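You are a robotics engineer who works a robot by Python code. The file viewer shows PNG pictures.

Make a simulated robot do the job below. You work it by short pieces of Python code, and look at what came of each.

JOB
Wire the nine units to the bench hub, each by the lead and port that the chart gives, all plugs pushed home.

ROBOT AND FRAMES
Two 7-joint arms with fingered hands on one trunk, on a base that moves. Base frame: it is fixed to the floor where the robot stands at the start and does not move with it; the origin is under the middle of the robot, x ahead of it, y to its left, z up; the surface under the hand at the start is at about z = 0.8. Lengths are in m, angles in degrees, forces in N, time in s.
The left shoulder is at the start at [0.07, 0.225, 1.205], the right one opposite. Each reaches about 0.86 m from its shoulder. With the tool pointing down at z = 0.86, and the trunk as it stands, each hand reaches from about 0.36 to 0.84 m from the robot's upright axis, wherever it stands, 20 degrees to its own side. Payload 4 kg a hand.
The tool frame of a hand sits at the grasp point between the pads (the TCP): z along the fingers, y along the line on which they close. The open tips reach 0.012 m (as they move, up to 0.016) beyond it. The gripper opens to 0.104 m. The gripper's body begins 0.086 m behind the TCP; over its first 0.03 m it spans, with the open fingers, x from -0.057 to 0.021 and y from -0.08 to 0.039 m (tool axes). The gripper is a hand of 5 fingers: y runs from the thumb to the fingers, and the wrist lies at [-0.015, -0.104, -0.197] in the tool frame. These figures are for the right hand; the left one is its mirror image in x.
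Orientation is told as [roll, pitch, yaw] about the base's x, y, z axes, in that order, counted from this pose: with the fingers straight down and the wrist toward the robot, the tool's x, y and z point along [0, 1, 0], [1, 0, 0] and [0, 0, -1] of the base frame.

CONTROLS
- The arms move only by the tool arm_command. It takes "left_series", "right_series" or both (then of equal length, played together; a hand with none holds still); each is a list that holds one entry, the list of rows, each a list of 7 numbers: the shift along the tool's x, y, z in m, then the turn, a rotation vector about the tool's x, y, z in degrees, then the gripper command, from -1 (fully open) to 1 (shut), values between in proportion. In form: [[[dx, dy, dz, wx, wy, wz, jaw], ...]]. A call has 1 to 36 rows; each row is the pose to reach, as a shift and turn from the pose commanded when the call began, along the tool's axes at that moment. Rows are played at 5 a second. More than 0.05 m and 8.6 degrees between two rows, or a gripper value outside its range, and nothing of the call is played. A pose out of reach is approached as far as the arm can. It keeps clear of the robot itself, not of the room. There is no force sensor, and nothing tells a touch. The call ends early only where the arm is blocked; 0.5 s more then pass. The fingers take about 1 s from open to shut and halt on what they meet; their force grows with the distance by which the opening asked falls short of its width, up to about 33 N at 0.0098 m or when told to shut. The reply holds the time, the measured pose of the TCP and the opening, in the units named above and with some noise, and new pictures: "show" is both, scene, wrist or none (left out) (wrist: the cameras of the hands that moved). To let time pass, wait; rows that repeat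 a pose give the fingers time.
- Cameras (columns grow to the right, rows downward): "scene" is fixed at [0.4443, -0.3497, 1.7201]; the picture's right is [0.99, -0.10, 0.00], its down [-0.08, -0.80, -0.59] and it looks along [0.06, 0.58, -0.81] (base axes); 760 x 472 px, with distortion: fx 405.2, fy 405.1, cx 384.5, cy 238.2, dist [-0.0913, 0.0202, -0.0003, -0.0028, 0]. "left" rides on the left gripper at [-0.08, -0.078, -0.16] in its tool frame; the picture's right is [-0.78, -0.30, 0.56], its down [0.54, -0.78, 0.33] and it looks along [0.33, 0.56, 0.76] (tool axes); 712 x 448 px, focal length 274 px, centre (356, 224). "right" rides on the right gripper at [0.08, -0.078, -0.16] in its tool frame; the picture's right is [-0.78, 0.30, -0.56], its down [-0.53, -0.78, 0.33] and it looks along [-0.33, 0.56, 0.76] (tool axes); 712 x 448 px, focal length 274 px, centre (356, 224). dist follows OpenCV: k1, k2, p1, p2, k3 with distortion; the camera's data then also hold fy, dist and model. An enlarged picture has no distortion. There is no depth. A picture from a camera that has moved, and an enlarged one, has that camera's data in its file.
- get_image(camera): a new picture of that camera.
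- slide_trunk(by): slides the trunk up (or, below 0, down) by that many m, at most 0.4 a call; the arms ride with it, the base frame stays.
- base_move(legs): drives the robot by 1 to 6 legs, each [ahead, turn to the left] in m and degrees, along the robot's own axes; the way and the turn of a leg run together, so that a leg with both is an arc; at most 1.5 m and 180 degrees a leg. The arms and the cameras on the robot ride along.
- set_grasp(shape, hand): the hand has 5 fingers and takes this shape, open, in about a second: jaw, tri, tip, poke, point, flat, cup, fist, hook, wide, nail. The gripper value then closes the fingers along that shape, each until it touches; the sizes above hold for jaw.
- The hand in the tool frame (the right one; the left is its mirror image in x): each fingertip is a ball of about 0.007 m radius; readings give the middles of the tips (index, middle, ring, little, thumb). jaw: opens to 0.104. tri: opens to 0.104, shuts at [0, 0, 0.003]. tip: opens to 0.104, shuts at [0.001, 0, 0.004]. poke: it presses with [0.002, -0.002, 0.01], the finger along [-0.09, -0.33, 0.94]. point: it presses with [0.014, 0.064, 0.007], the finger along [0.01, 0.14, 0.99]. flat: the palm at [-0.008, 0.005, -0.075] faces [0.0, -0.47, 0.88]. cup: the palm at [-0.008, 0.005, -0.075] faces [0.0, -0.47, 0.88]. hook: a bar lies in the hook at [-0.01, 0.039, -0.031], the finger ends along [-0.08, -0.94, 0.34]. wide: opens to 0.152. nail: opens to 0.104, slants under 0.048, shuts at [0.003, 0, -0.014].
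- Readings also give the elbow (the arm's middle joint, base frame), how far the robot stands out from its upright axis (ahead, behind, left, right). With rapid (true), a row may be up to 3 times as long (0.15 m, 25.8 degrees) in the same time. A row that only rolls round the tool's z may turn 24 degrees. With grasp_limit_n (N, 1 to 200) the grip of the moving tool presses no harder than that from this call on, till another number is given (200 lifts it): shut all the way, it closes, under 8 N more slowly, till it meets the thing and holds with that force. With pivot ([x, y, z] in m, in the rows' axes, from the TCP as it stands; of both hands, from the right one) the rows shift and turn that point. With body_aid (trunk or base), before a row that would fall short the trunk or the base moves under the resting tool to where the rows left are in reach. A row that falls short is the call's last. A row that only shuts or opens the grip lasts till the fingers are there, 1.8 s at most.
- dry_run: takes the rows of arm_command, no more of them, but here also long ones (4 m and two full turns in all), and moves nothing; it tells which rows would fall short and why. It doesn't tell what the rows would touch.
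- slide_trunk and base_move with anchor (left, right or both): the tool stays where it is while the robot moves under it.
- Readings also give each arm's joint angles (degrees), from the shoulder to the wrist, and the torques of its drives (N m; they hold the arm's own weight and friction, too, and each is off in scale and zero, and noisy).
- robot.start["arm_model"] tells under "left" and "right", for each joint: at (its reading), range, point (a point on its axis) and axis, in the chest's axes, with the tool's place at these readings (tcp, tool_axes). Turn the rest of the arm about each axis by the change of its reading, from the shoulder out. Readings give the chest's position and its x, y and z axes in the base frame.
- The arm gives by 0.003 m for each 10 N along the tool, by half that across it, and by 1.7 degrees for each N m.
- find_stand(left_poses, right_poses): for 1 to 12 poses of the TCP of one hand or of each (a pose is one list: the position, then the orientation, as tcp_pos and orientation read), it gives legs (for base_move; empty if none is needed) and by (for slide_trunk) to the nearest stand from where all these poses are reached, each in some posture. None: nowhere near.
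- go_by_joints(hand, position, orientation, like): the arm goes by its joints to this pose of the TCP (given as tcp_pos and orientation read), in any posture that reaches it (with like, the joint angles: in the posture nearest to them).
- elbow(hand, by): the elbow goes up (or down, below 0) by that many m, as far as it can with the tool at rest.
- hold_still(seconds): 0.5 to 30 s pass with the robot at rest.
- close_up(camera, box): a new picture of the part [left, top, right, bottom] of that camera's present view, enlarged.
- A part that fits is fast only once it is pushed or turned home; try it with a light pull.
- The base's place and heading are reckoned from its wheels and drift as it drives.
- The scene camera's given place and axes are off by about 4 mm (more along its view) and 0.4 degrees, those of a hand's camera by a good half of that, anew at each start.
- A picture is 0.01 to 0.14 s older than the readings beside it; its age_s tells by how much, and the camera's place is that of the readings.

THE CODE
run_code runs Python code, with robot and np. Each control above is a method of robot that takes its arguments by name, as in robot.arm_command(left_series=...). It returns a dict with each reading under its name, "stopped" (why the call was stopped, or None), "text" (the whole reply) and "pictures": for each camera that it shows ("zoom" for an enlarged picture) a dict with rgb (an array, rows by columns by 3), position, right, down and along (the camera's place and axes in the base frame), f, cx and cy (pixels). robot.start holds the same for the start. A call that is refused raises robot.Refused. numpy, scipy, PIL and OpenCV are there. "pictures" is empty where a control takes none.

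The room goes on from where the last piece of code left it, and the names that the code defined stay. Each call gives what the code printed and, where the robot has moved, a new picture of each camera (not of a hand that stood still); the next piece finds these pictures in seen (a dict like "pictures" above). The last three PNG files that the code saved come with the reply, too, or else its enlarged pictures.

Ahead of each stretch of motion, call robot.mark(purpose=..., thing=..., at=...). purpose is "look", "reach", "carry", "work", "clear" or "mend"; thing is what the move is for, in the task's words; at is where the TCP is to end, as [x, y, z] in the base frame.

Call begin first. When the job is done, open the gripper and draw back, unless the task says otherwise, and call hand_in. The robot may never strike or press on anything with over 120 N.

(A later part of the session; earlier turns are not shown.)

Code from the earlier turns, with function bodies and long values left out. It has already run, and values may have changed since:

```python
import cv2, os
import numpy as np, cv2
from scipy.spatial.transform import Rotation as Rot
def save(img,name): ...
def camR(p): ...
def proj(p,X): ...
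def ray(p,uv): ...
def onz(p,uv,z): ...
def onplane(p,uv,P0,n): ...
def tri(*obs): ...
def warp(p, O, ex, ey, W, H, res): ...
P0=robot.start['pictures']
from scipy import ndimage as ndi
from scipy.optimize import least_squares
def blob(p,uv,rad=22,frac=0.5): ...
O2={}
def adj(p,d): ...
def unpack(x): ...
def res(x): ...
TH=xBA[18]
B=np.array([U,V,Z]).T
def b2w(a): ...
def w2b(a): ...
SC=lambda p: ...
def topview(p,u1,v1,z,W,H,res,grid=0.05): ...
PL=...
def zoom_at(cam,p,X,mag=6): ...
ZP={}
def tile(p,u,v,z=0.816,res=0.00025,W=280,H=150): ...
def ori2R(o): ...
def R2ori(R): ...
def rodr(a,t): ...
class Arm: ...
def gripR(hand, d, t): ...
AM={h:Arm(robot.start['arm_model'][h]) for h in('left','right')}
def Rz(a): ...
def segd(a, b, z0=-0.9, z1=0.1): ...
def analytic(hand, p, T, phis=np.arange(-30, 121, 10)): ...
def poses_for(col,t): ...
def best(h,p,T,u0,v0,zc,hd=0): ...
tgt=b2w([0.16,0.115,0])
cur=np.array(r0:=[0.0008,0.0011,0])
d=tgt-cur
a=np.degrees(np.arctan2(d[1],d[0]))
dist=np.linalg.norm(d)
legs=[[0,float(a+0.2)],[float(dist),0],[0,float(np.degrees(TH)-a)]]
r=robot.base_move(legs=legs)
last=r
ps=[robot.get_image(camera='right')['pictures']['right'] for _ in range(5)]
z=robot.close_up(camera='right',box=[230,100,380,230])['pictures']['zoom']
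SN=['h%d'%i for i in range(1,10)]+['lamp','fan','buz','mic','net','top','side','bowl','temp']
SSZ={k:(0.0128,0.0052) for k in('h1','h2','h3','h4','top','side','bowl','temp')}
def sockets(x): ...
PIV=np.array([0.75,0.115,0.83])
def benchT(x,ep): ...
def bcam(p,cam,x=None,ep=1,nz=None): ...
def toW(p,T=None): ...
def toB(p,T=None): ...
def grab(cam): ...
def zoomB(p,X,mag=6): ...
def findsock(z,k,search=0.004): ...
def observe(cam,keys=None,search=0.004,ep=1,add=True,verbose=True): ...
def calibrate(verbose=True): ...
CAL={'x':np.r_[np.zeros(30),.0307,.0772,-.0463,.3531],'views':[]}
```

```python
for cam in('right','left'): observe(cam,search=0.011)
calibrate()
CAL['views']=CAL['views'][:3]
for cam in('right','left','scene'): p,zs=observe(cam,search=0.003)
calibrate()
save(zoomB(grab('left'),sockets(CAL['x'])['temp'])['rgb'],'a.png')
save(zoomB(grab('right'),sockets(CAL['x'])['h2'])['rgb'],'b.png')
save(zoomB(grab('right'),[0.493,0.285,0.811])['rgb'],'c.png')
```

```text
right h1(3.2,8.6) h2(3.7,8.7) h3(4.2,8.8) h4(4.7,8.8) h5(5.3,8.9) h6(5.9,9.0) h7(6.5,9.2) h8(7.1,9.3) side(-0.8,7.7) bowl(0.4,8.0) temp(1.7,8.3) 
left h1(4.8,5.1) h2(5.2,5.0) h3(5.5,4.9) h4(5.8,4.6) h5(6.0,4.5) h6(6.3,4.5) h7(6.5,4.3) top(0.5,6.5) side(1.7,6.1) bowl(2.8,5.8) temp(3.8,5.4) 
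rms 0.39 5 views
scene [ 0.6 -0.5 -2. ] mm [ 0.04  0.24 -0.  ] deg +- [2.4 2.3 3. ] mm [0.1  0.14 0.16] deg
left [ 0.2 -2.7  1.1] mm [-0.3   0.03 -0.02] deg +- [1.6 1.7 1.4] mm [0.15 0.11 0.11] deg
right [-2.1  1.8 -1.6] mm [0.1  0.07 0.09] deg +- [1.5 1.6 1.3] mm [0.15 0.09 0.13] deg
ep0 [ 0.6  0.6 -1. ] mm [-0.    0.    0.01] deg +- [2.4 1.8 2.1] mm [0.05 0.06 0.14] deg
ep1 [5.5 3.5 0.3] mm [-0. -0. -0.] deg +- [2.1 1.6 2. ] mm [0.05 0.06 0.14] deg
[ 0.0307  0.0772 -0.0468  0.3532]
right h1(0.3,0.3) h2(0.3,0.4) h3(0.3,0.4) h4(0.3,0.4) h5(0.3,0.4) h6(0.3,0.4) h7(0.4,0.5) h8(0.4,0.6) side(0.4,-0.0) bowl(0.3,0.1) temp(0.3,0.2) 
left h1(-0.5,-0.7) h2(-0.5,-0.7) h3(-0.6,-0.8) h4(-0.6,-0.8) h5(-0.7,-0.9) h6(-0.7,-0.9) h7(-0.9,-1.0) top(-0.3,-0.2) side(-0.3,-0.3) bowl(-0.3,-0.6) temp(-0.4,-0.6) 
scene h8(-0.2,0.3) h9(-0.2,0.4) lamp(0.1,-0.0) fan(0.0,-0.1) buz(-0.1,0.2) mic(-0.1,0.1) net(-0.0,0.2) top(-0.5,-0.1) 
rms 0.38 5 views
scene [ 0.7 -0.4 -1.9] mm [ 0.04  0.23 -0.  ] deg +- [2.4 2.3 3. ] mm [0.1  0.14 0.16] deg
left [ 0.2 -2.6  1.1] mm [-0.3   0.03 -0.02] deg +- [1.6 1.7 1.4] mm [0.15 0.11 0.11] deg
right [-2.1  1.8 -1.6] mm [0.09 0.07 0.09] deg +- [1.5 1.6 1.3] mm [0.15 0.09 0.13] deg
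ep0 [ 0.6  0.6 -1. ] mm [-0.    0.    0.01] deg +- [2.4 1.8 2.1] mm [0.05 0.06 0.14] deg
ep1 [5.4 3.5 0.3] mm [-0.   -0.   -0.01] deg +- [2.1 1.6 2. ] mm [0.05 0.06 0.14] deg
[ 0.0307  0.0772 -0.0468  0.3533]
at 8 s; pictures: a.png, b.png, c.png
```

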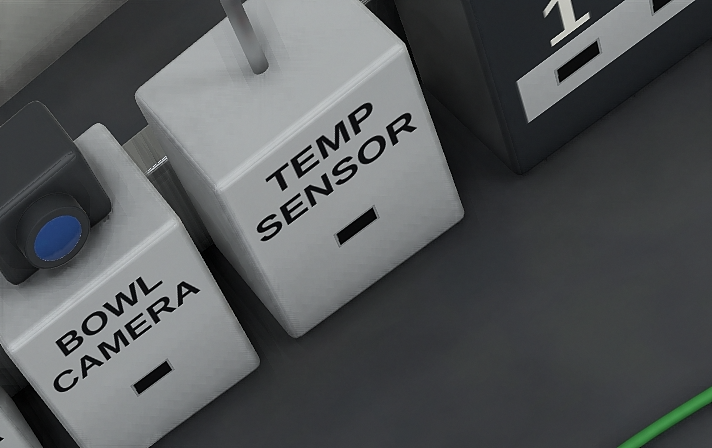

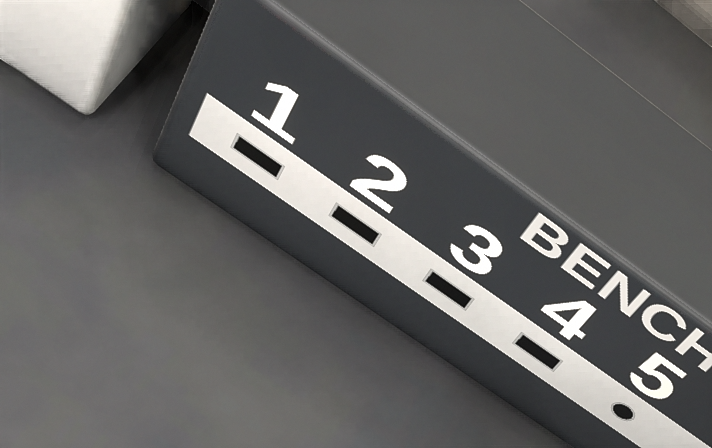

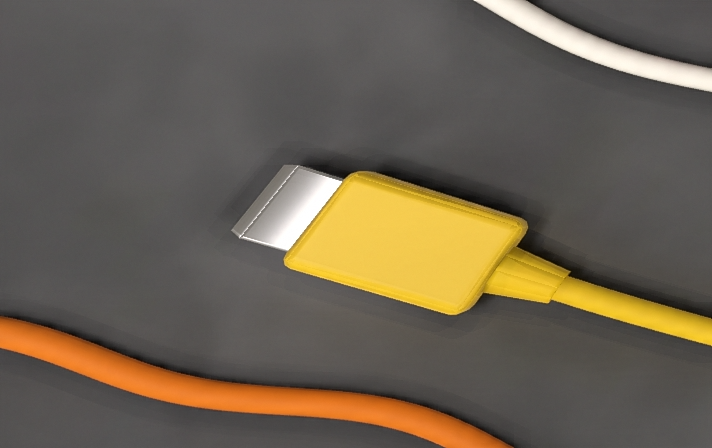

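```python
open('lib3.py','w').write('''
from scipy.spatial import ConvexHull
KIND={'green':'usb','red':'usb','blue':'usb','yellow':'usb','teal':'rj','purple':'bar','orange':'bar','pink':'jack','white':'jack'}
DIM={'usb':[0.0275,0.016,0.010],'rj':[0.0275,0.016,0.014],'bar':[0.0275,0.011,0.011],'jack':[0.0275,0.011,0.011]}
TIP={'usb':[0.009,0.012,0.0045],'rj':[0.012,0.0117,0.008],'bar':[0.009,0.0055,0.0055],'jack':[0.013,0.0035,0.0035]}
RGB={'green':(60,160,70),'red':(220,55,50),'blue':(50,105,205),'yellow':(235,200,45),'teal':(45,170,165),'purple':(135,65,180),'orange':(240,130,40),'pink':(240,135,180)}
RR=0.0015
def fib(n):
    i=np.arange(n)+.5; ph=np.arccos(1-2*i/n); th=np.pi*(1+5**.5)*i; return np.c_[np.cos(th)*np.sin(ph),np.sin(th)*np.sin(ph),np.cos(ph)]
CORN=np.array([[a,b,c] for a in(-1,1) for b in(-1,1) for c in(-1,1)],float); SPH=fib(60)
def boxpts(dim,r=RR): return ((CORN*(np.array(dim)/2-r))[:,None]+SPH*r).reshape(-1,3)
def tippts(kind,dim):
    l,w,h=TIP[kind]; x0=dim[0]/2
    if kind in('usb','rj'): return np.array([[x,b*(w/2-c),d*(h/2-c)] for x,c in((x0,0),(x0+l-.0012,0),(x0+l,.0009)) for b in(-1,1) for d in(-1,1)])
    a=np.linspace(0,2*np.pi,16,endpoint=False); return np.array([[x,(w/2-c)*np.cos(t),(w/2-c)*np.sin(t)] for x,c in((x0,0),(x0+l-.0012,0),(x0+l,.0009)) for t in a])
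def reliefpts(dim,ext=0.03):
    a=np.linspace(0,2*np.pi,16,endpoint=False); x0=-dim[0]/2
    return np.array([[x,r*np.cos(t),r*np.sin(t)] for x,r in((x0,.0041),(x0-.010,.003),(x0-ext,.003 if ext>.011 else .002)) for t in a])
def hull(p,X):
    uv=proj(p,X); return uv[ConvexHull(uv).vertices]
def inpoly(poly,pts,m): 
    c=poly.astype(np.float32).reshape(-1,1,2); return np.array([cv2.pointPolygonTest(c,(float(a),float(b)),True)>-m for a,b in pts])
def colness(p,col):
    im=cv2.GaussianBlur(p['rgb'].astype(np.float32),(0,0),0.8)
    if col=='white': return im.min(2)
    c=np.array(RGB[col],np.float32); c-=c.mean(); c/=np.linalg.norm(c)
    ch=im-im.mean(2,keepdims=True); a=ch@c; b=np.sqrt(np.maximum((ch**2).sum(2)-a*a,0))
    return (a-0.8*b)/np.sqrt(im.max(2)+25)*13
def edgepts(p,g,col,c,R,dim,srch,excl=()):
    poly=hull(p,c+boxpts(dim)@R.T); sc=p['f']/((c-p['position'])@camR(p)[2]); P=np.vstack([poly,poly[:1]])
    s=np.r_[0,np.cumsum(np.linalg.norm(np.diff(P,axis=0),axis=1))]; n=int(max(40,min(160,s[-1]/2.5))); t=np.linspace(0,s[-1],n,endpoint=False)
    f=lambda t:np.c_[np.interp(t%s[-1],s,P[:,0]),np.interp(t%s[-1],s,P[:,1])]
    pts=f(t); tg=f(t+1.5)-f(t-1.5); nm=np.c_[tg[:,1],-tg[:,0]]; nm/=np.linalg.norm(nm,axis=1)[:,None]; nm*=np.sign(((pts-poly.mean(0))*nm).sum(1))[:,None]
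    ok=~inpoly(hull(p,c+reliefpts(dim)@R.T),pts,0.0008*sc)
    if col=='white' or ((p['position']-c)@R[:,0]>dim[0]/2): ok&=~inpoly(hull(p,c+tippts(KIND[col],dim)@R.T),pts,0.0006*sc)
    for E in excl: ok&=~inpoly(hull(p,E),pts,0)
    H,W=g.shape; k=max(3,srch*sc); d=np.arange(-k-3,k+3.01,0.25); Q=pts[:,None]+d[None,:,None]*nm[:,None]
    ok&=(Q[...,0].min(1)>1)&(Q[...,0].max(1)<W-2)&(Q[...,1].min(1)>1)&(Q[...,1].max(1)<H-2)
    pr=ndi.map_coordinates(g,[Q[...,1],Q[...,0]],order=1); out=[]
    m=np.zeros(g.shape,np.uint8); cv2.fillPoly(m,[poly.astype(np.int32)],1); ref=np.percentile(g[m>0],80) if m.any() else 1e9
    for i in np.nonzero(ok)[0]:
        a=pr[i]; gr=a[:-16]-a[16:]; lo=np.minimum(a[16:],ref)
        sc_=gr-(0.7*np.maximum(lo,0) if col!='white' else 0.3*lo)
        j=np.argmax(sc_)
        if gr[j]<0.25*ref or j==0 or j==len(gr)-1: continue
        if col!='white' and a[min(j+20,len(a)-1)]>0.35*ref: continue
        seg=a[j:j+17]; mid=(seg[0]+seg[-1])/2; jj=np.argmax(seg<mid); fr=(seg[jj-1]-mid)/(seg[jj-1]-seg[jj])
        out.append(np.r_[pts[i]+nm[i]*(d[j+jj-1]+0.25*fr),nm[i]])
    return np.array(out).reshape(-1,4),sc
def silres(p,E,c,R,dim,sc):
    C=proj(p,c+(CORN*(np.array(dim)/2-RR))@R.T); 
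    P=proj(p,c+np.array([[0,0,0],[1e-3,0,0],[0,1e-3,0],[0,0,1e-3]])); J=(P[1:]-P[0])/1e-3
    sup=(E[:,2:]@C.T).max(1)+RR*np.linalg.norm(E[:,2:]@J.T,axis=1)
    return ((E[:,:2]*E[:,2:]).sum(1)-sup)/sc
def draw(p,col,c,R,E=None,dim=None,crop=0.04,size=330,extra=()):
    dim=dim if dim is not None else DIM[KIND[col]]; sc=p['f']/((c-p['position'])@camR(p)[2]); uv=proj(p,c); k=size/(2*crop*sc)
    M=np.array([[k,0,size/2-k*uv[0]],[0,k,size/2-k*uv[1]]]); im=cv2.warpAffine(np.ascontiguousarray(p['rgb']),M,(size,size),flags=cv2.INTER_CUBIC)
    T=lambda P:np.round((P@M[:,:2].T+M[:,2])*16).astype(np.int32)
    cv2.polylines(im,[T(hull(p,c+boxpts(dim)@R.T))],True,(0,255,255),1,cv2.LINE_AA,4)
    cv2.polylines(im,[T(hull(p,c+tippts(KIND[col],dim)@R.T))],True,(255,0,255),1,cv2.LINE_AA,4)
    for X in extra: cv2.polylines(im,[T(hull(p,X))],True,(255,255,0),1,cv2.LINE_AA,4)
    if E is not None:
        for e in T(E[:,:2]): cv2.circle(im,tuple(int(a) for a in e),14,(255,0,0),-1,cv2.LINE_AA,4)
    return im
def fitflat(col,views,c0,yaw0,fitdim=False,zfix=None,srchs=(0.003,0.0015,0.0008),excl=(),shift=0.0004):
    gs=[colness(p,col) for p in views]; dim=np.array(DIM[KIND[col]]); x=np.r_[c0,np.radians(yaw0),dim,np.zeros(3*len(views))]
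    for s in srchs:
        R=Rot.from_euler('z',x[3]).as_matrix(); Es=[edgepts(p,g,col,x[:3]+x[7+3*i:10+3*i],R,x[4:7],s,excl) for i,(p,g) in enumerate(zip(views,gs))]
        def res(x):
            R=Rot.from_euler('z',x[3]).as_matrix()
            r=[silres(p,E,x[:3]+x[7+3*i:10+3*i],R,x[4:7],sc)/(0.0001+0.25/sc) for i,(p,(E,sc)) in enumerate(zip(views,Es)) if len(E)]
            return np.r_[np.concatenate(r),(x[4:7]-dim)/(0.003 if fitdim else 1e-6),x[7:]/shift,[(x[2]-(zfix or c0[2]))/(2e-5 if zfix else 0.01)]]
        sol=least_squares(res,x,x_scale=np.r_[[1e-3]*3,.02,[1e-3]*(3+3*len(views))],loss='soft_l1'); x=sol.x
    R=Rot.from_euler('z',x[3]).as_matrix()
    return x,[draw(p,col,x[:3]+x[7+3*i:10+3*i],R,E,x[4:7],crop=0.03,size=230) for i,(p,(E,sc)) in enumerate(zip(views,Es))],[len(E) for E,_ in Es]
''')
exec(open('lib3.py').read())
gl,gr,gs=grab('left'),grab('right'),grab('scene')
rows=[]
PV={}
for col,e in(('yellow',0),('red',0),('teal',0),('pink',0),('purple',1),('white',1)):
    u,v=PL[col][e]; c0=np.array([u,v,0.811]); E='LR'[e]
    views=[bcam(ZP[col,E,c],cam,ep=0) for c,cam in zip('slr',('scene','left','right')) if (col,E,c) in ZP and (col,E,c)!=('teal','L','l')]
    if e==0: views+=[zoomB(gl,c0),zoomB(gr,c0)]
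    else: views+=[zoomB(gr,c0)]
    x,ims,n=fitflat(col,views,c0,90 if e==0 else -90,fitdim=True,shift=0.0002)
    print(col,x[:3],np.degrees(x[3]).round(1),(x[4:7]*1e3).round(2),n,'bottom',(x[2]-x[6]/2).round(4))
    rows.append(np.hstack(ims+[np.zeros_like(ims[0])]*(4-len(ims))))
save(np.vstack(rows),'a.png')
```

```text
yellow [0.4925 0.2769 0.8085] 90.9 [27.49 15.68  9.51] [57, 118, 118, 142] bottom 0.8037
red [0.6512 0.3028 0.8089] 89.8 [27.49 15.59  9.44] [53, 92, 111, 143] bottom 0.8042
teal [0.6964 0.4802 0.8068] 90.0 [26.74 15.51 12.25] [49, 58, 128] bottom 0.8006
pink [0.5498 0.3242 0.8095] 89.8 [27.49 11.84 11.82] [51, 97, 132, 141] bottom 0.8035
purple [ 0.5749 -0.1556  0.81  ] -90.4 [27.49 11.64 11.25] [61, 126, 100, 93] bottom 0.8043
white [ 0.5285 -0.1336  0.8101] -90.2 [27.41 11.62 11.04] [61, 124, 99, 86] bottom 0.8046
at 8 s; pictures: a.png
```

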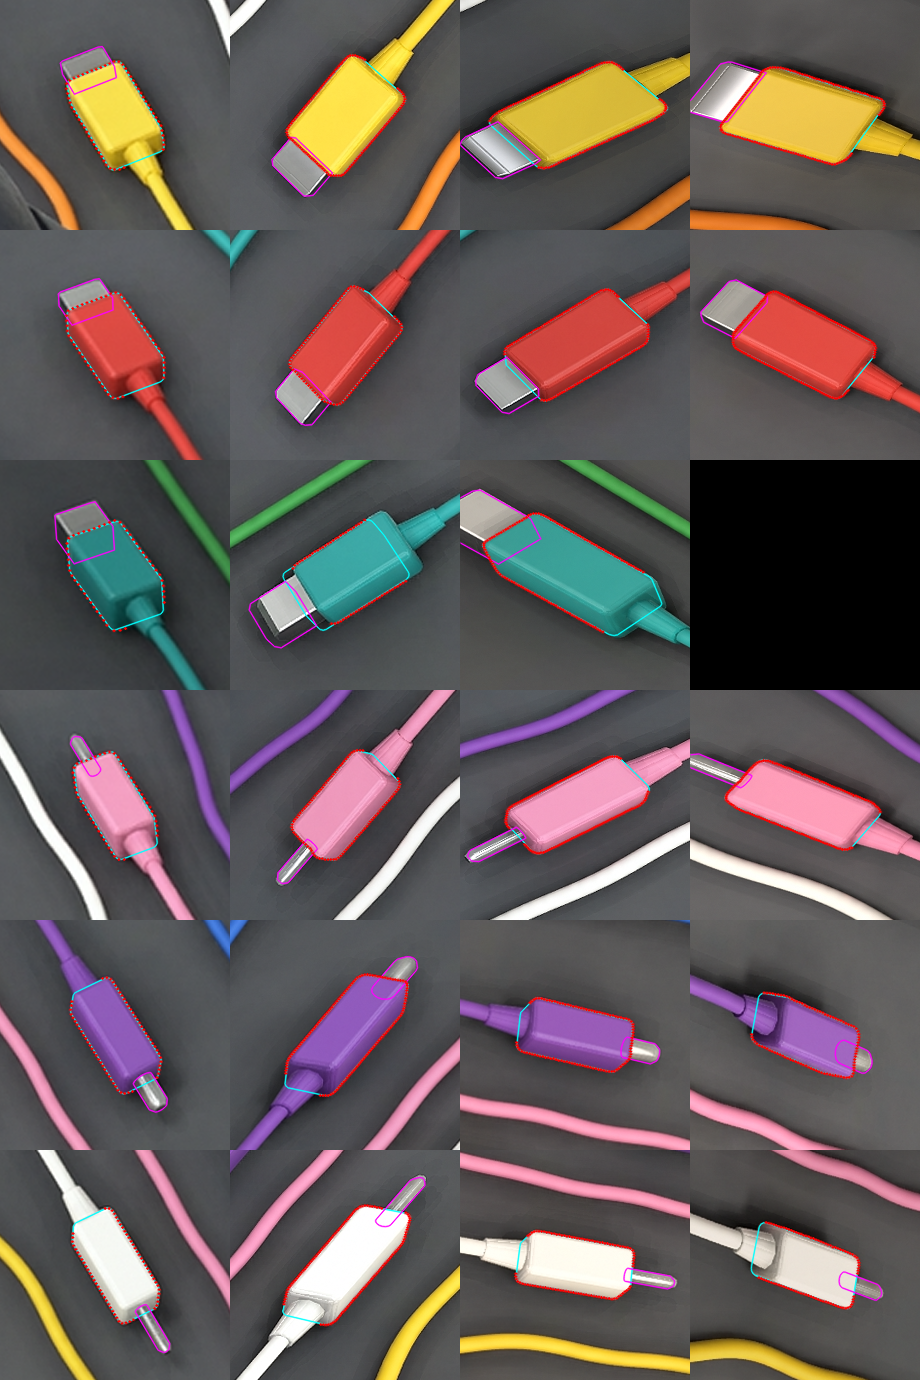

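```python
DIM.update(usb=[0.0275,0.0156,0.0095],rj=[0.0275,0.0156,0.013],bar=[0.0275,0.0116,0.0116],jack=[0.0275,0.0116,0.0116])
ZT=0.804
c0=np.array([0.695,0.481,0.8105])
views=[bcam(ZP['teal','L','s'],'scene'),zoomB(gl,c0),zoomB(gr,c0)]
x,ims,n=fitflat('teal',views,c0,90,fitdim=True,zfix=0.8106,srchs=(0.002,0.0015,0.001,0.0008)); print(x[:7],n)
c0=np.array([0.692,-0.15,0.8105])
views=[bcam(ZP['teal','R',c],cam,ep=0) for c,cam in zip('slr',('scene','left','right'))]
x,ims2,n=fitflat('teal',views,c0,-90,fitdim=True,srchs=(0.002,0.0015,0.001,0.0008),shift=0.0002); print(x[:7],n)
save(np.vstack([np.hstack(ims),np.hstack(ims2)]),'a.png')
PP={}; tiles=[]
for col in PL:
  for e in (0,1):
    u,v=PL[col][e]; zc=ZT+DIM[KIND[col]][2]/2; c0=np.array([u,v-0.002,zc]); E='LR'[e]
    views=[bcam(ZP[col,E,'s'],'scene')]
    views+=[zoomB(gl,c0)] if e==0 else ([bcam(ZP[col,E,'r'],'right',ep=0)] if col not in('red','yellow') else [])
    x,ims,n=fitflat(col,views,c0,90 if e==0 else -90,zfix=zc,srchs=(0.0025,0.0015,0.001,0.0008))
    PP[col,e]=(x[:3].copy(),np.degrees(x[3])); print(col,E,x[:3],np.degrees(x[3]).round(1),n,(x[7:]*1e3).round(1)); tiles.append(ims[-1])
save(np.vstack([np.hstack(tiles[i:i+6]) for i in(0,6,12)]),'b.png')
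```

```text
[0.6946 0.4765 0.8106 1.5645 0.0274 0.0155 0.0122] [52, 103, 145]
[ 0.6916 -0.1493  0.8107 -1.5768  0.0274  0.0155  0.0122] [58, 115, 104]
green L [0.7243 0.5678 0.8088] 89.7 [45, 90] [ 0.   0.   0.1 -0.  -0.  -0.1]
green R [ 0.7246 -0.0579  0.8087] -89.3 [53, 113] [ 0.   0.2  0.1 -0.  -0.2 -0.5]
teal L [0.6954 0.4772 0.8105] 90.0 [53, 70] [-0.3 -0.1 -0.9  0.3  0.1 -2.2]
teal R [ 0.6921 -0.1496  0.8105] -89.8 [60, 105] [-0.3  0.4 -0.2  0.5 -0.4 -2.2]
red L [0.6511 0.3027 0.8087] 90.3 [55, 111] [ 0.1  0.1  0.2 -0.1 -0.1 -0.2]
red R [ 0.649  -0.3228  0.8088] -89.3 [64] [-0.  0.  0.]
blue L [0.6015 0.4006 0.8087] 91.6 [52, 103] [ 0.1 -0.1  0.  -0.1  0.1 -0.6]
blue R [ 0.6198 -0.2249  0.8087] -88.3 [60, 94] [ 0.1  0.2  0.1 -0.1 -0.2 -0.7]
purple L [0.5787 0.4702 0.8098] 89.8 [45, 108] [ 0.1 -0.2 -0.2 -0.1  0.2 -0.2]
purple R [ 0.5745 -0.1556  0.8098] -90.7 [61, 101] [ 0.2  0.   0.1 -0.2 -0.  -0.5]
pink L [0.5495 0.324  0.8098] 90.0 [51, 132] [ 0.2 -0.2  0.1 -0.2  0.2  0. ]
pink R [ 0.549  -0.3017  0.8098] -90.0 [70, 81] [ 0.4 -0.1  0.2 -0.4  0.1 -0. ]
white L [0.5281 0.4923 0.8098] 89.9 [41, 103] [ 0.1 -0.1 -0.2 -0.1  0.1  0.3]
white R [ 0.5282 -0.1335  0.8098] -90.1 [62, 100] [ 0.2  0.1 -0.1 -0.2 -0.1 -0.4]
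yellow L [0.4923 0.2769 0.8087] 91.4 [57, 118] [ 0.2 -0.2  0.  -0.2  0.2 -0.1]
yellow R [ 0.5043 -0.3486  0.8088] -88.3 [69] [0. 0. 0.]
orange L [0.4626 0.5166 0.8098] 90.1 [46, 119] [ 0.1 -0.2 -0.2 -0.1  0.2 -0. ]
orange R [ 0.4616 -0.1092  0.8098] -90.0 [61, 119] [ 0.4 -0.3  0.2 -0.4  0.3  0.9]
at 8 s; pictures: a.png, b.png
```

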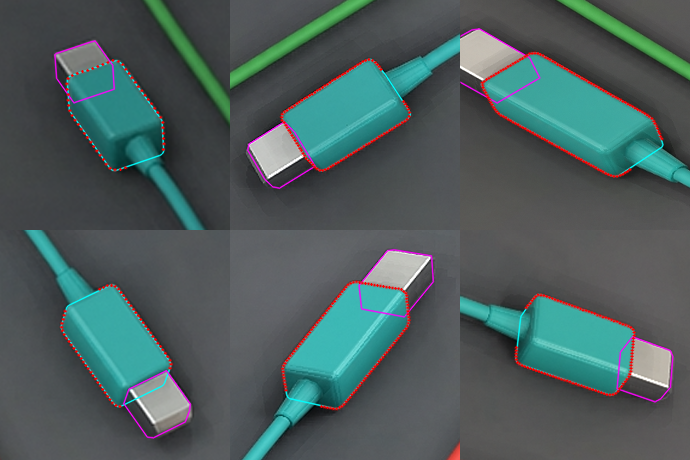

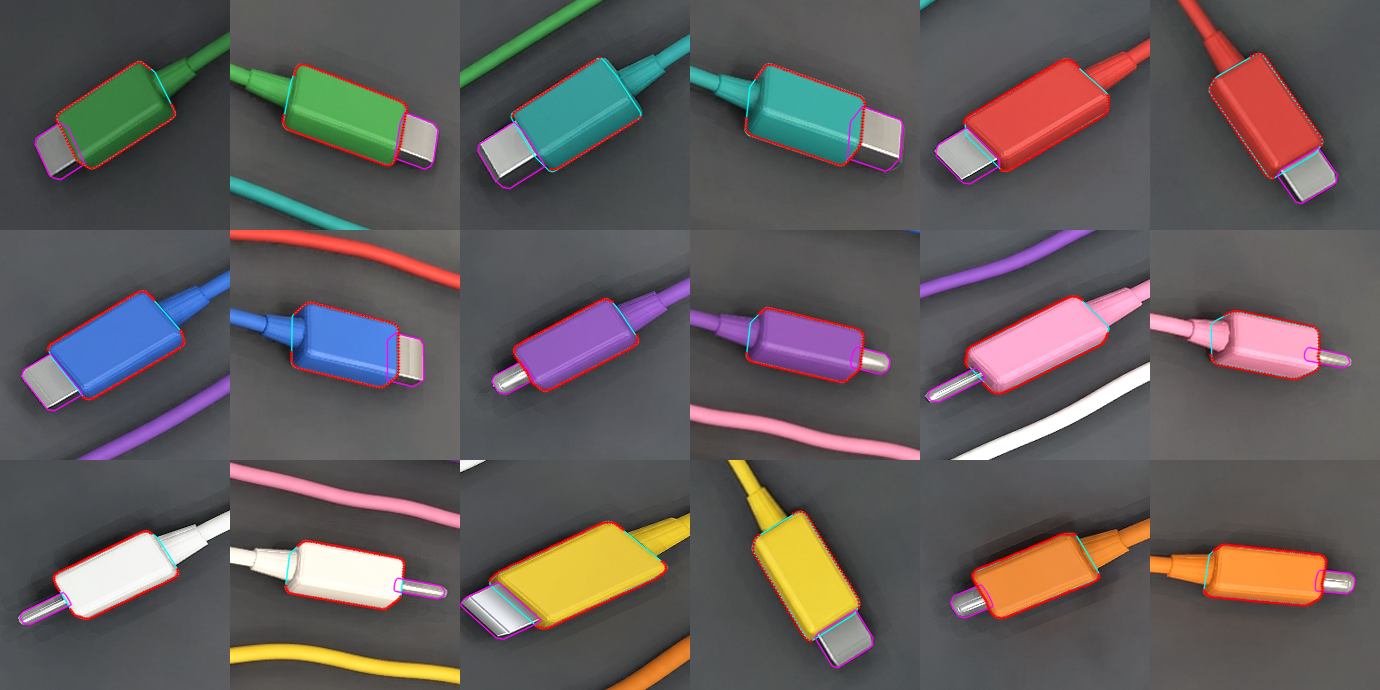

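```python
DIM['rj'][2]=0.0122; ZT=0.8043
for col in PL:
  for e in (0,1):
    if col=='teal':
        PP[col,e]=(np.array([[0.6946,0.4765,0.8104],[0.6916,-0.1493,0.8104]][e]),[89.8,-90.1][e])
TILT=42
def chest(r): return np.array(r['chest position']),np.array(r['chest axes']).T
cp,cR=chest(last); print(toB(cp))
for dz in (0.05,):
 for h in('left','right'):
  for col in PL:
    for hh,what,p,T in poses_for(col,TILT):
        if hh!=h: continue
        pw,Tw=toW(p,T); pc=cR.T@(pw-cp-[0,0,dz]); Tc=cR.T@Tw
        s=''
        for ph,q,m,E,W in analytic(h,pc,Tc,[30,60,90]):
            if q[1]<90 and q[5]*(1 if h=='right' else -1)>0: s+=' | %d:%s'%(ph,q.round(0).astype(int))
        print(h[0],col[:3],what[:3],s)
```

```text
[0.161  0.1082 1.2039]
l gre pic  | 30:[ 10  24  -5  87 -17 -60  -1] | 60:[ 17  43 -31  87  -7 -64  22] | 90:[ 41  55 -72  87   4 -65  46]
l gre ins  | 30:[  28   28   -4   63   74  -65 -123] | 60:[  34   42  -34   63   99  -49 -122] | 90:[  52   51  -73   63  132  -34 -132]
l tea pic  | 30:[  7  22 -16  97 -24 -71   9] | 60:[ 19  41 -43  97 -11 -78  31] | 90:[ 48  51 -84  97   4 -79  55]
l tea ins  | 30:[ 38   2 -44  64  39 -40 -72] | 60:[ 51  10 -71  64  46 -29 -50] | 90:[  67   11 -100   64   44  -17  -20]
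l red pic  | 30:[ 16  17 -47  99 -31 -95  28] | 60:[  37   28  -75   99   -8 -103   50] | 90:[  61   27 -107   99   15 -101   74]
l red ins 
l blu pic  | 30:[ -2  25 -29 113 -32 -85  20] | 60:[ 18  42 -58 113 -16 -95  43] | 90:[  51   47 -100  113    3  -98   69]
l blu ins  | 30:[  34   32   -1   49   79  -70 -135] | 60:[  38   44  -31   49  107  -57 -135] | 90:[  51   51  -69   49  139  -47 -144]
l pur pic  | 30:[-14  23 -11 117 -29 -73  11] | 60:[ -2  46 -35 117 -19 -84  35] | 90:[ 32  60 -80 117  -6 -89  61]
l pur ins  | 30:[ 31  13 -32  74  50 -47 -86] | 60:[ 45  25 -61  74  60 -31 -69] | 90:[ 64  29 -94  74  63 -15 -46]
l pin pic  | 30:[   4   26  -51  116  -35 -101   33] | 60:[  30   36  -82  116  -13 -112   58] | 90:[  60   32 -116  116   13 -112   86]
l pin ins  | 30:[ 35   8 -39  70  44 -43 -78] | 60:[ 48  18 -67  70  52 -30 -58] | 90:[ 66  20 -98  70  49 -16 -29]
l whi pic  | 30:[-25  20  -3 123 -30 -66   7] | 60:[-19  45 -22 123 -24 -79  33] | 90:[ 11  64 -63 123 -14 -88  58]
l whi ins  | 30:[ 36   5 -41  67  41 -42 -75] | 60:[ 50  14 -69  67  49 -29 -54] | 90:[ 66  16 -99  67  46 -16 -24]
l yel pic 
l yel ins  | 30:[  26   24  -10   71   69  -59 -113] | 60:[  34   39  -40   71   90  -42 -108] | 90:[  55   48  -79   71  122  -25 -117]
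l ora pic  | 30:[-38   9  10 128 -28 -53  -2] | 60:[-40  35  -5 128 -31 -67  26] | 90:[-29  60 -28 128 -26 -80  52]
l ora ins  | 30:[ 33  11 -36  73  47 -45 -82] | 60:[ 46  22 -64  73  56 -30 -64] | 90:[ 65  25 -96  73  55 -15 -37]
r gre pic  | 30:[  28    7  -48   80  151   89 -152] | 90:[  64   16 -104   80 -161   93 -114]
r gre ins  | 30:[  40   -1  -45   61 -140   39  107] | 60:[  52    7  -72   61 -132   28  128] | 90:[  67    8 -100   61 -132   16  155]
r tea pic  | 30:[  17   17  -38   94  151   85 -159]
r tea ins  | 30:[ 49  34  -7  23 -96  73  30] | 60:[ 52  39 -38  23 -67  67  29] | 90:[ 58  42 -72  23 -35  62  25]
r red pic 
r red ins  | 30:[  42   -4  -48   57 -142   37  110] | 60:[  53    2  -74   57 -133   27  130] | 90:[  67    3 -101   57 -132   16  157]
r blu pic  | 30:[  -1   23  -23  109  151   79 -165]
r blu ins  | 30:[  46  -14  -51   43 -144   32  113] | 60:[  56   -9  -77   43 -132   24  131] | 90:[  67   -9 -103   43 -124   15  152]
r pur pic  | 30:[   1   25  -41  114  146   92 -154]
r pur ins  | 30:[  28   22  -14   70 -112   58   69] | 60:[ 38  37 -44  70 -91  41  73] | 90:[ 57  44 -82  70 -59  24  65]
r pin pic  | 60:[ -13   45  -23  119  159   76 -150]
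r pin ins  | 30:[  35   30   -4   50 -101   69   47] | 60:[ 40  41 -35  50 -74  56  46] | 90:[ 54  49 -72  50 -41  45  37]
r whi pic  | 30:[   1   28  -50  119  144   99 -148]
r whi ins  | 30:[  30   26   -8   63 -106   63   58] | 60:[ 37  40 -38  63 -82  48  60] | 90:[ 54  48 -76  63 -48  33  49]
r yel pic  | 30:[-28  13  13 122 161  54 170] | 60:[ -31   38   -2  122  159   63 -160] | 90:[ -22   62  -25  122  162   72 -133]
r yel ins  | 30:[  44   -9  -49   51 -144   35  112] | 60:[  55   -3  -76   51 -134   26  131] | 90:[  67   -3 -102   51 -130   16  156]
r ora pic  | 30:[   5   33  -69  124  144  112 -135]
r ora ins  | 30:[  29   18  -22   74 -119   53   79] | 60:[  41   32  -52   74 -102   36   88] | 90:[ 61  38 -88  74 -78  17  88]
at 8 s; pictures: none, as the robot has not moved
```

```python
open('lib4.py','w').write('''
from scipy.interpolate import PchipInterpolator, CubicSpline
HANDS=('left','right'); EI={'left':0,'right':1}
BALL=np.array([0,0,0.003])
def g_of(op): return float(np.clip(1-op/0.052,-1,1))
def meas(r,h): return np.array(r[h+'_tcp_pos']),ori2R(r[h+'_orientation'])
def measB(h,r=None): return toB(*meas(r or ST['last'],h))
def cmdB(h): return toB(*ST['cmd'][h])
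def sync(h): ST['cmd'][h]=meas(ST['last'],h)
def path(p0,T0,g0,wps,n=None,vmax=0.04,wmax=7.5,ease=True):
    """wps: list of (p,T,g) world; smooth path through them"""
    P=np.array([p0]+[w[0] for w in wps]); Wv=np.array([np.zeros(3)]+[Rot.from_matrix(T0.T@w[1]).as_rotvec() for w in wps]); G=np.array([g0]+[w[2] for w in wps])
    d=np.maximum(np.linalg.norm(np.diff(P,axis=0),axis=1)/vmax,np.degrees(np.linalg.norm(np.diff(Wv,axis=0),axis=1))/wmax)+1e-3
    d=np.array([max(a,w[3]) if len(w)>3 else a for a,w in zip(d,wps)])
    s=np.r_[0,np.cumsum(d)]; f=PchipInterpolator(s,np.c_[P@B,Wv,G])
    m=n or max(1,int(np.ceil(s[-1]-0.01)))
    while True:
        t=np.arange(m+1)/m
        if ease and m>3:
            v=np.ones(m); v[0]=v[-1]=0.5; t=np.r_[0,np.cumsum(v)]/v.sum()
        Y=f(t*s[-1]); Rs=Rot.from_rotvec(Y[:,3:6])
        if n or (np.linalg.norm(np.diff(Y[:,:3],axis=0),axis=1).max()<=min(0.049,vmax*1.25) and np.degrees((Rs[:-1].inv()*Rs[1:]).magnitude()).max()<=min(8.4,wmax*1.15)): break
        m+=1
    return [[float(a) for a in np.r_[T0.T@(B@y[:3]-p0),np.degrees(y[3:6]),np.clip(y[6],-1,1)]] for y in Y[1:]]
def plan(tg,hold=0,**kw):
    W={h:[(*toW(np.asarray(w[0],float),w[1]),ST['g'][h] if w[2] is None else w[2],*w[3:]) for w in wps] for h,wps in tg.items()}
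    rows={h:path(*ST['cmd'][h],ST['g'][h],W[h],**kw) for h in W}; n=max(len(v) for v in rows.values())
    rows={h:path(*ST['cmd'][h],ST['g'][h],W[h],n=n,**kw) for h in W}
    for h in rows: rows[h]+=[rows[h][-1]]*hold
    return rows,W
def dry(tg,**kw):
    rows,W=plan(tg,**kw); r=robot.dry_run(**{h+'_series':[v] for h,v in rows.items()}); print(len(next(iter(rows.values()))),'rows;',r['text']); return r
def report(r,hs=HANDS):
    for h in hs:
        p,T=measB(h,r); pc,Tc=cmdB(h); ft=np.array(r[h+'_fingertips'])
        print(h,'at',p.round(4),'err mm',((p-pc)*1e3).round(1),'deg',np.degrees(Rot.from_matrix(T@Tc.T).as_rotvec()).round(2),'open',r[h+'_opening'],'idx',ft[0],'thb',ft[4],'q',np.round(r[h+'_joint angles']).astype(int))
    print('t',r['clock'],'chest z',r['chest position'][2],'stopped',r['stopped'])
def move(tg,hold=0,limit=None,quiet=False,**kw):
    rows,W=plan(tg,hold=hold,**kw); args={h+'_series':[v] for h,v in rows.items()}
    if limit: args['grasp_limit_n']=limit
    r=robot.arm_command(**args); ST['last']=r; ST['log'].append(r)
    for h in W: ST['cmd'][h]=(W[h][-1][0],W[h][-1][1]); ST['g'][h]=W[h][-1][2]
    extra=[l for l in r['text'].split(chr(10)) if l.split(':')[0] not in r]
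    if extra: print('TEXT',extra)
    if not quiet or r['stopped']: report(r,list(W))
    return r
def graspose(h,c,yaw,back=0.003,dz=0.0,t=None):
    d=np.array([np.cos(np.radians(yaw)),np.sin(np.radians(yaw)),0]); T=gripR(h,d,TILT if t is None else t)
    b=np.array([c[0],c[1],ZT+0.007+dz])-back*d
    return b-T@BALL,T
''')
exec(open('lib4.py').read())
ST={'last':last,'cmd':{},'g':{'left':-1.,'right':-1.},'log':[]}
for h in HANDS: sync(h)
GO={}
for h in HANDS:
    p,T=graspose(h,*PP['green',EI[h]]); p=p+np.array([-0.02,-0.03 if h=='left' else 0.03,0.09])
    pw,Tw=toW(p,T); sols=[s for s in analytic(h,cR.T@(pw-cp),cR.T@Tw,[45]) if s[1][1]<90 and s[1][5]<0]
    q1=sols[0][1]; q0=np.array(last[h+'_joint angles']); print(h,q0,q1.round(0)); GO[h]=(pw,Tw,q1)
    for s in np.linspace(0,1,9):
        pp,TT,P_,A_=AM[h].fk(q0+(q1-q0)*s,True); print('   ',toB(cp+cR@pp).round(3),'elbow',toB(cp+cR@P_[3]).round(3))
```

```text
left [ 57.5 117.1 -41.9 130.4  98.8 -59.9  23.6] [ 17.  39. -16. 110.  -4. -87.   4.]
    [0.529 0.523 1.125] elbow [0.131 0.633 1.291]
    [0.57  0.532 1.107] elbow [0.181 0.651 1.269]
    [0.612 0.537 1.088] elbow [0.227 0.661 1.238]
    [0.651 0.537 1.067] elbow [0.268 0.661 1.199]
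    [0.684 0.535 1.044] elbow [0.3   0.652 1.153]
    [0.708 0.533 1.017] elbow [0.323 0.634 1.104]
    [0.721 0.532 0.984] elbow [0.336 0.608 1.054]
    [0.72  0.533 0.946] elbow [0.339 0.575 1.005]
    [0.704 0.533 0.904] elbow [0.331 0.535 0.961]
right [ 104.9   11.5  -92.4  115.9 -112.4   93.4  -75.7] [  44.   11.  -60.   97.  -13. -114.   28.]
    [0.6   0.15  1.063] elbow [ 0.543 -0.169  1.287]
    [0.522 0.255 1.058] elbow [ 0.551 -0.169  1.246]
    [0.475 0.331 1.131] elbow [ 0.554 -0.169  1.204]
    [0.503 0.356 1.236] elbow [ 0.551 -0.169  1.162]
    [0.601 0.323 1.303] elbow [ 0.543 -0.169  1.121]
    [0.723 0.242 1.284] elbow [ 0.53  -0.169  1.081]
    [0.803 0.141 1.178] elbow [ 0.511 -0.169  1.043]
    [0.797 0.046 1.03 ] elbow [ 0.488 -0.168  1.007]
    [ 0.705 -0.023  0.904] elbow [ 0.461 -0.168  0.975]
at 8 s; pictures: none, as the robot has not moved
```

```python
robot.mark(purpose='reach',thing='green lead, right plug',at=list(toW(PP['green',1][0])))
r=robot.slide_trunk(by=0.06); ST['last']=r
for h in HANDS: sync(h)
cp,cR=chest(r)
for h in HANDS:
    p,T=graspose(h,*PP['green',EI[h]],t=34); p=p+np.array([-0.04,-0.02 if h=='left' else 0.01,0.11])
    pw,Tw=toW(p,T); sols=[s for s in analytic(h,cR.T@(pw-cp),cR.T@Tw,[50]) if s[1][1]<90 and s[1][5]<0]
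    GO[h]=(pw,Tw,sols[0][1]); print(h,sols[0][1].round(0))
h='right'
try:
    r=robot.go_by_joints(hand=h,position=[float(a) for a in GO[h][0]],orientation=[float(a) for a in R2ori(GO[h][1])],like=[float(a) for a in GO[h][2]])
    ST['last']=r; ST['cmd'][h]=GO[h][:2]; print(r['text']); report(r)
except robot.Refused as e: print('refused',e)
```

```text
left [  9.  43. -12. 110.   5. -79.  10.]
right [  41.   20.  -62.  104.   -4. -108.   38.]
clock: 14.3
left_tcp_pos: [0.302, 0.6859, 1.1857]
left_orientation: [0.0, 0.0, 20.7]
left_opening: 0.1038
left_shape: tip
left_fingertips: [[0.0005, 0.0577, 0.003], [0.0085, -0.0043, -0.0475], [0.0252, -0.0066, -0.0548], [0.036, -0.0078, -0.0618], [0.0001, -0.0597, 0.0016]]
left_joint angles: [57.7, 117.1, -42.1, 130.5, 98.8, -59.9, 23.6]
left_joint torques: [1.95, 7.31, 6.36, -2.9, -0.23, 0.79, 0.02]
left_elbow: [-0.1096, 0.6419, 1.351]
right_tcp_pos: [0.6563, 0.2169, 0.9239]
right_orientation: [-33.9, 0.2, 22.3]
right_opening: 0.1041
right_shape: tip
right_fingertips: [[-0.0001, 0.0583, 0.0021], [-0.0091, -0.0039, -0.0475], [-0.025, -0.0069, -0.0555], [-0.0361, -0.0075, -0.0621], [-0.0005, -0.0601, 0.0025]]
right_joint angles: [39.4, 18.9, -59.7, 103.5, -6.0, -107.6, 35.9]
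right_joint torques: [17.99, 0.53, 6.58, 3.73, -1.23, 0.05, -0.06]
right_elbow: [0.4866, -0.0316, 1.0266]
trunk travel left (down, up): [-0.76, 0.18]
robot x, y, heading: [0.1142, 0.1639, 20.7]
stands out: [0.596, 0.27, 0.599, 0.386]
chest position: [0.1126, 0.1645, 1.2646]
chest axes: [[0.9356, 0.353, -0.0002], [-0.353, 0.9356, -0.0003], [0.0001, 0.0003, 1.0]]
left at [0.5277 0.5231 1.1854] err mm [-0.1  0.   0.3] deg [0. 0. 0.] open 0.1038 idx [0.0005 0.0577 0.003 ] thb [ 0.0001 -0.0597  0.0016] q [ 58 117 -42 130  99 -60  24]
right at [ 0.6846 -0.0433  0.9236] err mm [ 0.1 -0.1 -0.2] deg [0.1  0.2  0.02] open 0.1041 idx [-0.0001  0.0583  0.0021] thb [-0.0005 -0.0601  0.0025] q [  39   19  -60  104   -6 -108   36]
t 14.3 chest z 1.2646 stopped None
at 14 s; pictures: scene, right, left
```

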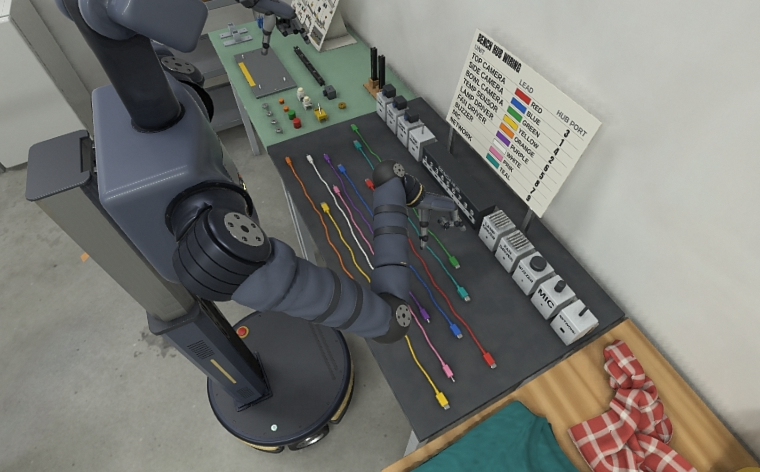

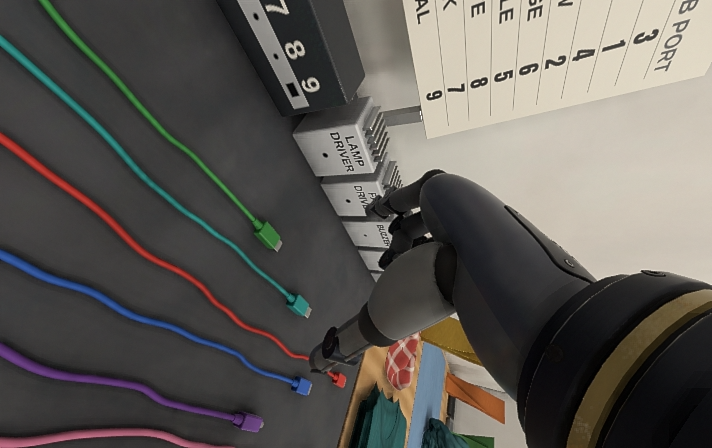

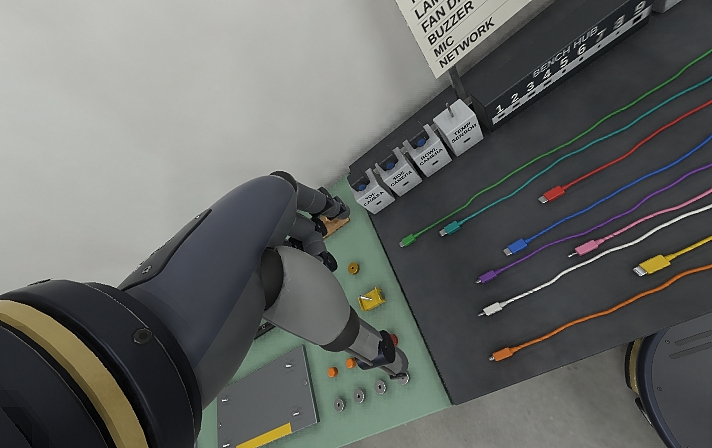

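```python
for cam in('right','left','scene'): observe(cam,search=0.005)
h='left'
robot.mark(purpose='reach',thing='green lead, left plug',at=list(toW(PP['green',0][0])))
r=robot.go_by_joints(hand=h,position=[float(a) for a in GO[h][0]],orientation=[float(a) for a in R2ori(GO[h][1])],like=[float(a) for a in GO[h][2]])
ST['last']=r; ST['cmd'][h]=GO[h][:2]; report(r)
for cam in('right','left'): observe(cam,search=0.005)
calibrate()
```

```text
right h7(-1.0,-4.1) h8(-1.1,-4.2) h9(-1.2,-4.3) lamp(-1.5,-4.5) fan(-1.8,-4.7) buz(-2.1,-5.0) 
left h1(-0.4,-2.3) h2(-0.5,-2.3) h3(-0.7,-2.2) h4(-0.9,-2.1) h5(-1.0,-2.2) h6(-1.2,-2.1) h7(-1.4,-2.2) h8(-1.6,-2.1) h9(-1.8,-2.2) top(0.7,-2.3) side(0.5,-2.3) bowl(0.2,-2.2) temp(-0.1,-2.2) 
scene h1(-0.3,0.0) h2(-0.3,-0.0) h3(-0.3,0.0) h4(-0.3,-0.0) h5(-0.2,-0.1) h6(-0.2,0.4) h7(-0.2,0.3) h8(-0.2,0.3) h9(-0.2,0.4) lamp(0.1,-0.0) fan(0.0,-0.1) buz(-0.1,0.2) mic(-0.1,0.1) net(-0.0,0.2) top(-0.5,-0.1) side(-0.3,-0.1) bowl(-0.3,-0.2) temp(-0.2,0.1) 
left at [0.6849 0.543  0.9248] err mm [ 0.6 -0.2  1. ] deg [-0.3  -0.1  -0.25] open 0.1038 idx [0.0005 0.0577 0.003 ] thb [ 0.0001 -0.0597  0.0016] q [  9  43 -11 110   5 -79   9]
right at [ 0.6843 -0.0439  0.924 ] err mm [-0.2 -0.6  0.2] deg [-0.    0.3   0.02] open 0.1041 idx [-0.0001  0.0583  0.0021] thb [-0.0005 -0.0601  0.0025] q [  40   19  -60  104   -5 -108   37]
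t 17.4 chest z 1.2636 stopped None
right h7(-0.6,-2.7) h8(-0.4,-2.8) h9(-0.3,-2.8) lamp(-0.2,-2.9) fan(0.0,-3.1) buz(0.1,-3.2) 
left top(-0.6,-2.1) side(0.4,-2.3) bowl(1.2,-2.5) 
rms 0.61 9 views
scene [  1.4   1.2 -10.7] mm [0.06 0.31 0.06] deg +- [2.4 2.1 1.4] mm [0.09 0.13 0.13] deg
left [-0.9 -1.8  0. ] mm [-0.28 -0.1   0.06] deg +- [0.8 1.3 1. ] mm [0.08 0.07 0.08] deg
right [-1.9  2.1 -1.4] mm [0.08 0.1  0.19] deg +- [0.8 1.3 0.9] mm [0.08 0.07 0.1 ] deg
ep0 [ 6.6  1.8 -5.4] mm [ 0.02  0.   -0.08] deg +- [1.6 1.  0.8] mm [0.05 0.06 0.1 ] deg
ep1 [ 8.8  2.6 -4.7] mm [ 0.07  0.   -0.12] deg +- [1.5 0.7 0.6] mm [0.05 0.06 0.08] deg
[ 0.0311  0.0782 -0.0492  0.3557]
at 17 s; pictures: scene, left, 182_zoom.png, 183_zoom.png, 184_zoom.png
```

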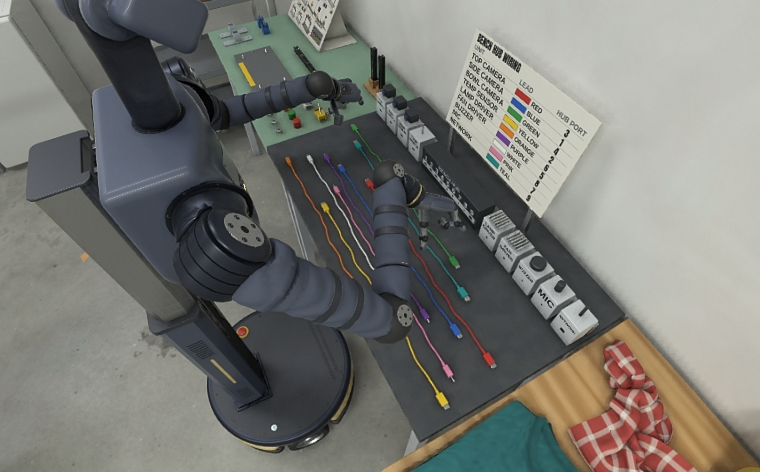

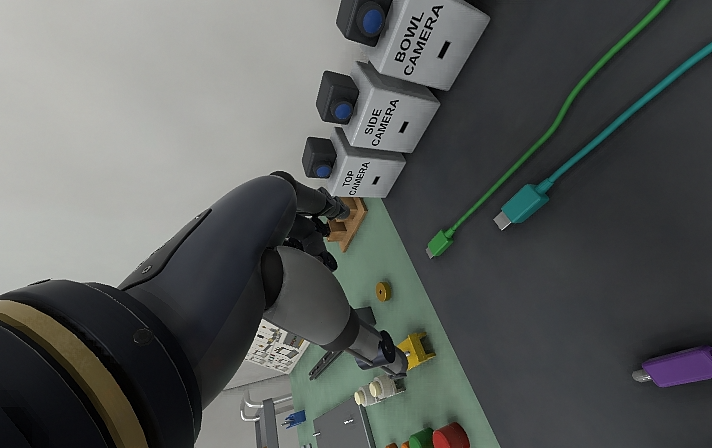

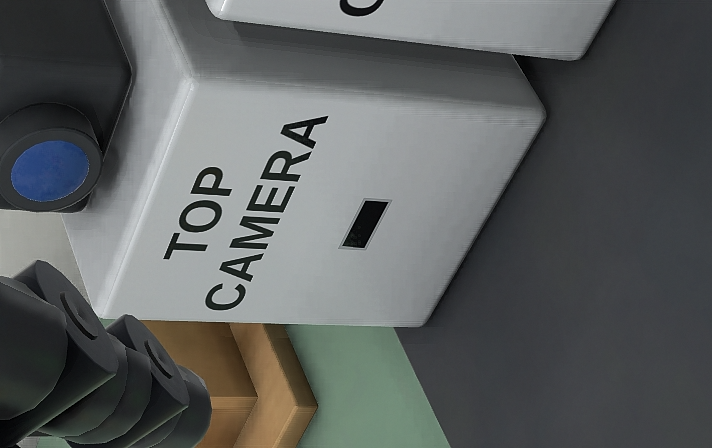

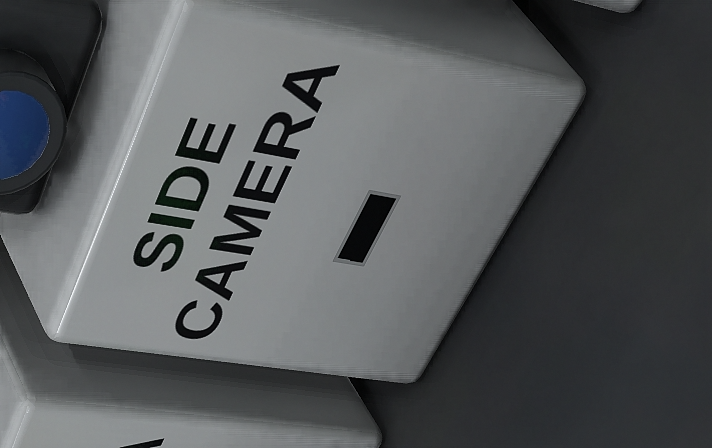

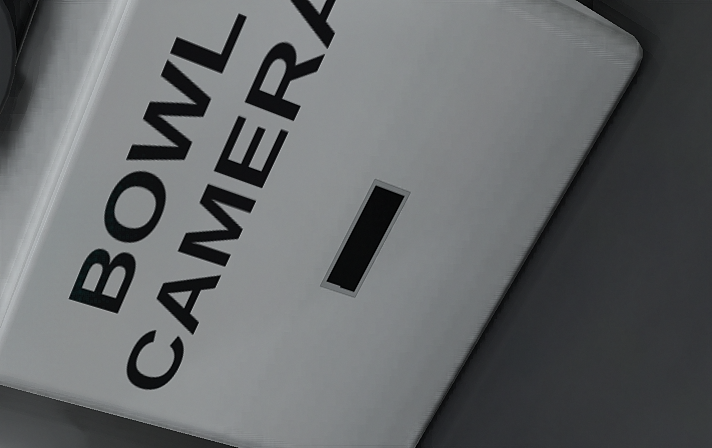

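```python
for i in range(4):
    r=robot.hold_still(seconds=0.5); ST['last']=r; report(r)
    for cam in('right','left'):
        p,zs=observe(cam,search=0.004)
        print('    ',CAL['views'][-1][3][0], 'cam in tool',(p['raw']['position']-meas(r,cam)[0])@meas(r,cam)[1])
```

```text
left at [0.681  0.5437 0.9276] err mm [ 1.  -0.3 -0.7] deg [-0.3  -0.1  -0.25] open 0.1038 idx [0.0005 0.0577 0.003 ] thb [ 0.0001 -0.0597  0.0016] q [  9  43 -11 110   5 -79   9]
right at [ 0.6814 -0.0431  0.9292] err mm [-0.1 -0.7  0.2] deg [-0.    0.2   0.02] open 0.1041 idx [-0.0001  0.0583  0.0021] thb [-0.0005 -0.0601  0.0025] q [  40   19  -60  104   -5 -108   37]
t 17.9 chest z 1.2636 stopped None
right h7(0.5,0.2) h8(0.5,0.2) h9(0.6,0.2) lamp(0.8,0.2) fan(1.0,0.2) buz(1.2,0.2) 
     ('h7', array([-0.3648, -0.7612])) cam in tool [ 0.0814 -0.0765 -0.159 ]
left top(-0.0,-0.5) side(-0.4,-0.5) bowl(-0.7,-0.5) 
     ('top', array([ 0.072 , -0.1587])) cam in tool [-0.0819 -0.0791 -0.1608]
left at [0.681  0.5437 0.9277] err mm [ 1.  -0.3 -0.6] deg [-0.3  -0.1  -0.25] open 0.1038 idx [0.0005 0.0577 0.003 ] thb [ 0.0001 -0.0597  0.0016] q [  9  43 -11 110   5 -79   9]
right at [ 0.6814 -0.0431  0.9292] err mm [-0.1 -0.7  0.2] deg [-0.    0.2   0.02] open 0.1041 idx [-0.0001  0.0583  0.0021] thb [-0.0005 -0.0601  0.0025] q [  40   19  -60  104   -5 -108   37]
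t 18.4 chest z 1.2636 stopped None
right h7(0.4,0.2) h8(0.5,0.3) h9(0.6,0.2) lamp(0.7,0.3) fan(0.9,0.3) buz(1.1,0.3) 
     ('h7', array([-0.3646, -0.7617])) cam in tool [ 0.0813 -0.0765 -0.159 ]
left top(0.0,-0.5) side(-0.4,-0.4) bowl(-0.7,-0.4) 
     ('top', array([ 0.0722, -0.1585])) cam in tool [-0.0819 -0.0791 -0.1608]
left at [0.681  0.5437 0.9277] err mm [ 1.  -0.3 -0.6] deg [-0.3  -0.1  -0.25] open 0.1038 idx [0.0005 0.0577 0.003 ] thb [ 0.0001 -0.0597  0.0016] q [  9  43 -11 110   5 -79   9]
right at [ 0.6813 -0.043   0.9292] err mm [-0.2 -0.6  0.2] deg [-0.    0.2   0.02] open 0.1041 idx [-0.0001  0.0583  0.0021] thb [-0.0005 -0.0601  0.0025] q [  40   19  -60  104   -5 -108   37]
t 18.9 chest z 1.2636 stopped None
right h7(0.4,0.2) h8(0.5,0.3) h9(0.6,0.2) lamp(0.8,0.3) fan(0.9,0.3) buz(1.1,0.3) 
     ('h7', array([-0.3646, -0.7619])) cam in tool [ 0.0813 -0.0764 -0.159 ]
left top(-0.0,-0.5) side(-0.4,-0.5) bowl(-0.7,-0.5) 
     ('top', array([ 0.0724, -0.1586])) cam in tool [-0.0819 -0.0791 -0.1608]
left at [0.681  0.5437 0.9277] err mm [ 1.  -0.3 -0.6] deg [-0.3  -0.1  -0.25] open 0.1038 idx [0.0005 0.0577 0.003 ] thb [ 0.0001 -0.0597  0.0016] q [  9  43 -11 110   5 -79   9]
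right at [ 0.6814 -0.0431  0.9292] err mm [-0.1 -0.7  0.2] deg [-0.    0.2   0.02] open 0.1041 idx [-0.0001  0.0583  0.0021] thb [-0.0005 -0.0601  0.0025] q [  40   19  -60  104   -5 -108   37]
t 19.4 chest z 1.2636 stopped None
right h7(0.4,0.3) h8(0.5,0.3) h9(0.6,0.3) lamp(0.8,0.3) fan(1.0,0.3) buz(1.1,0.3) 
     ('top', array([ 0.0724, -0.1586])) cam in tool [ 0.0813 -0.0765 -0.159 ]
left top(-0.0,-0.5) side(-0.4,-0.5) bowl(-0.7,-0.5) 
     ('top', array([ 0.0723, -0.1586])) cam in tool [-0.0819 -0.0791 -0.1608]
at 19 s; pictures: scene, 231_zoom.png, 232_zoom.png, 233_zoom.png
```

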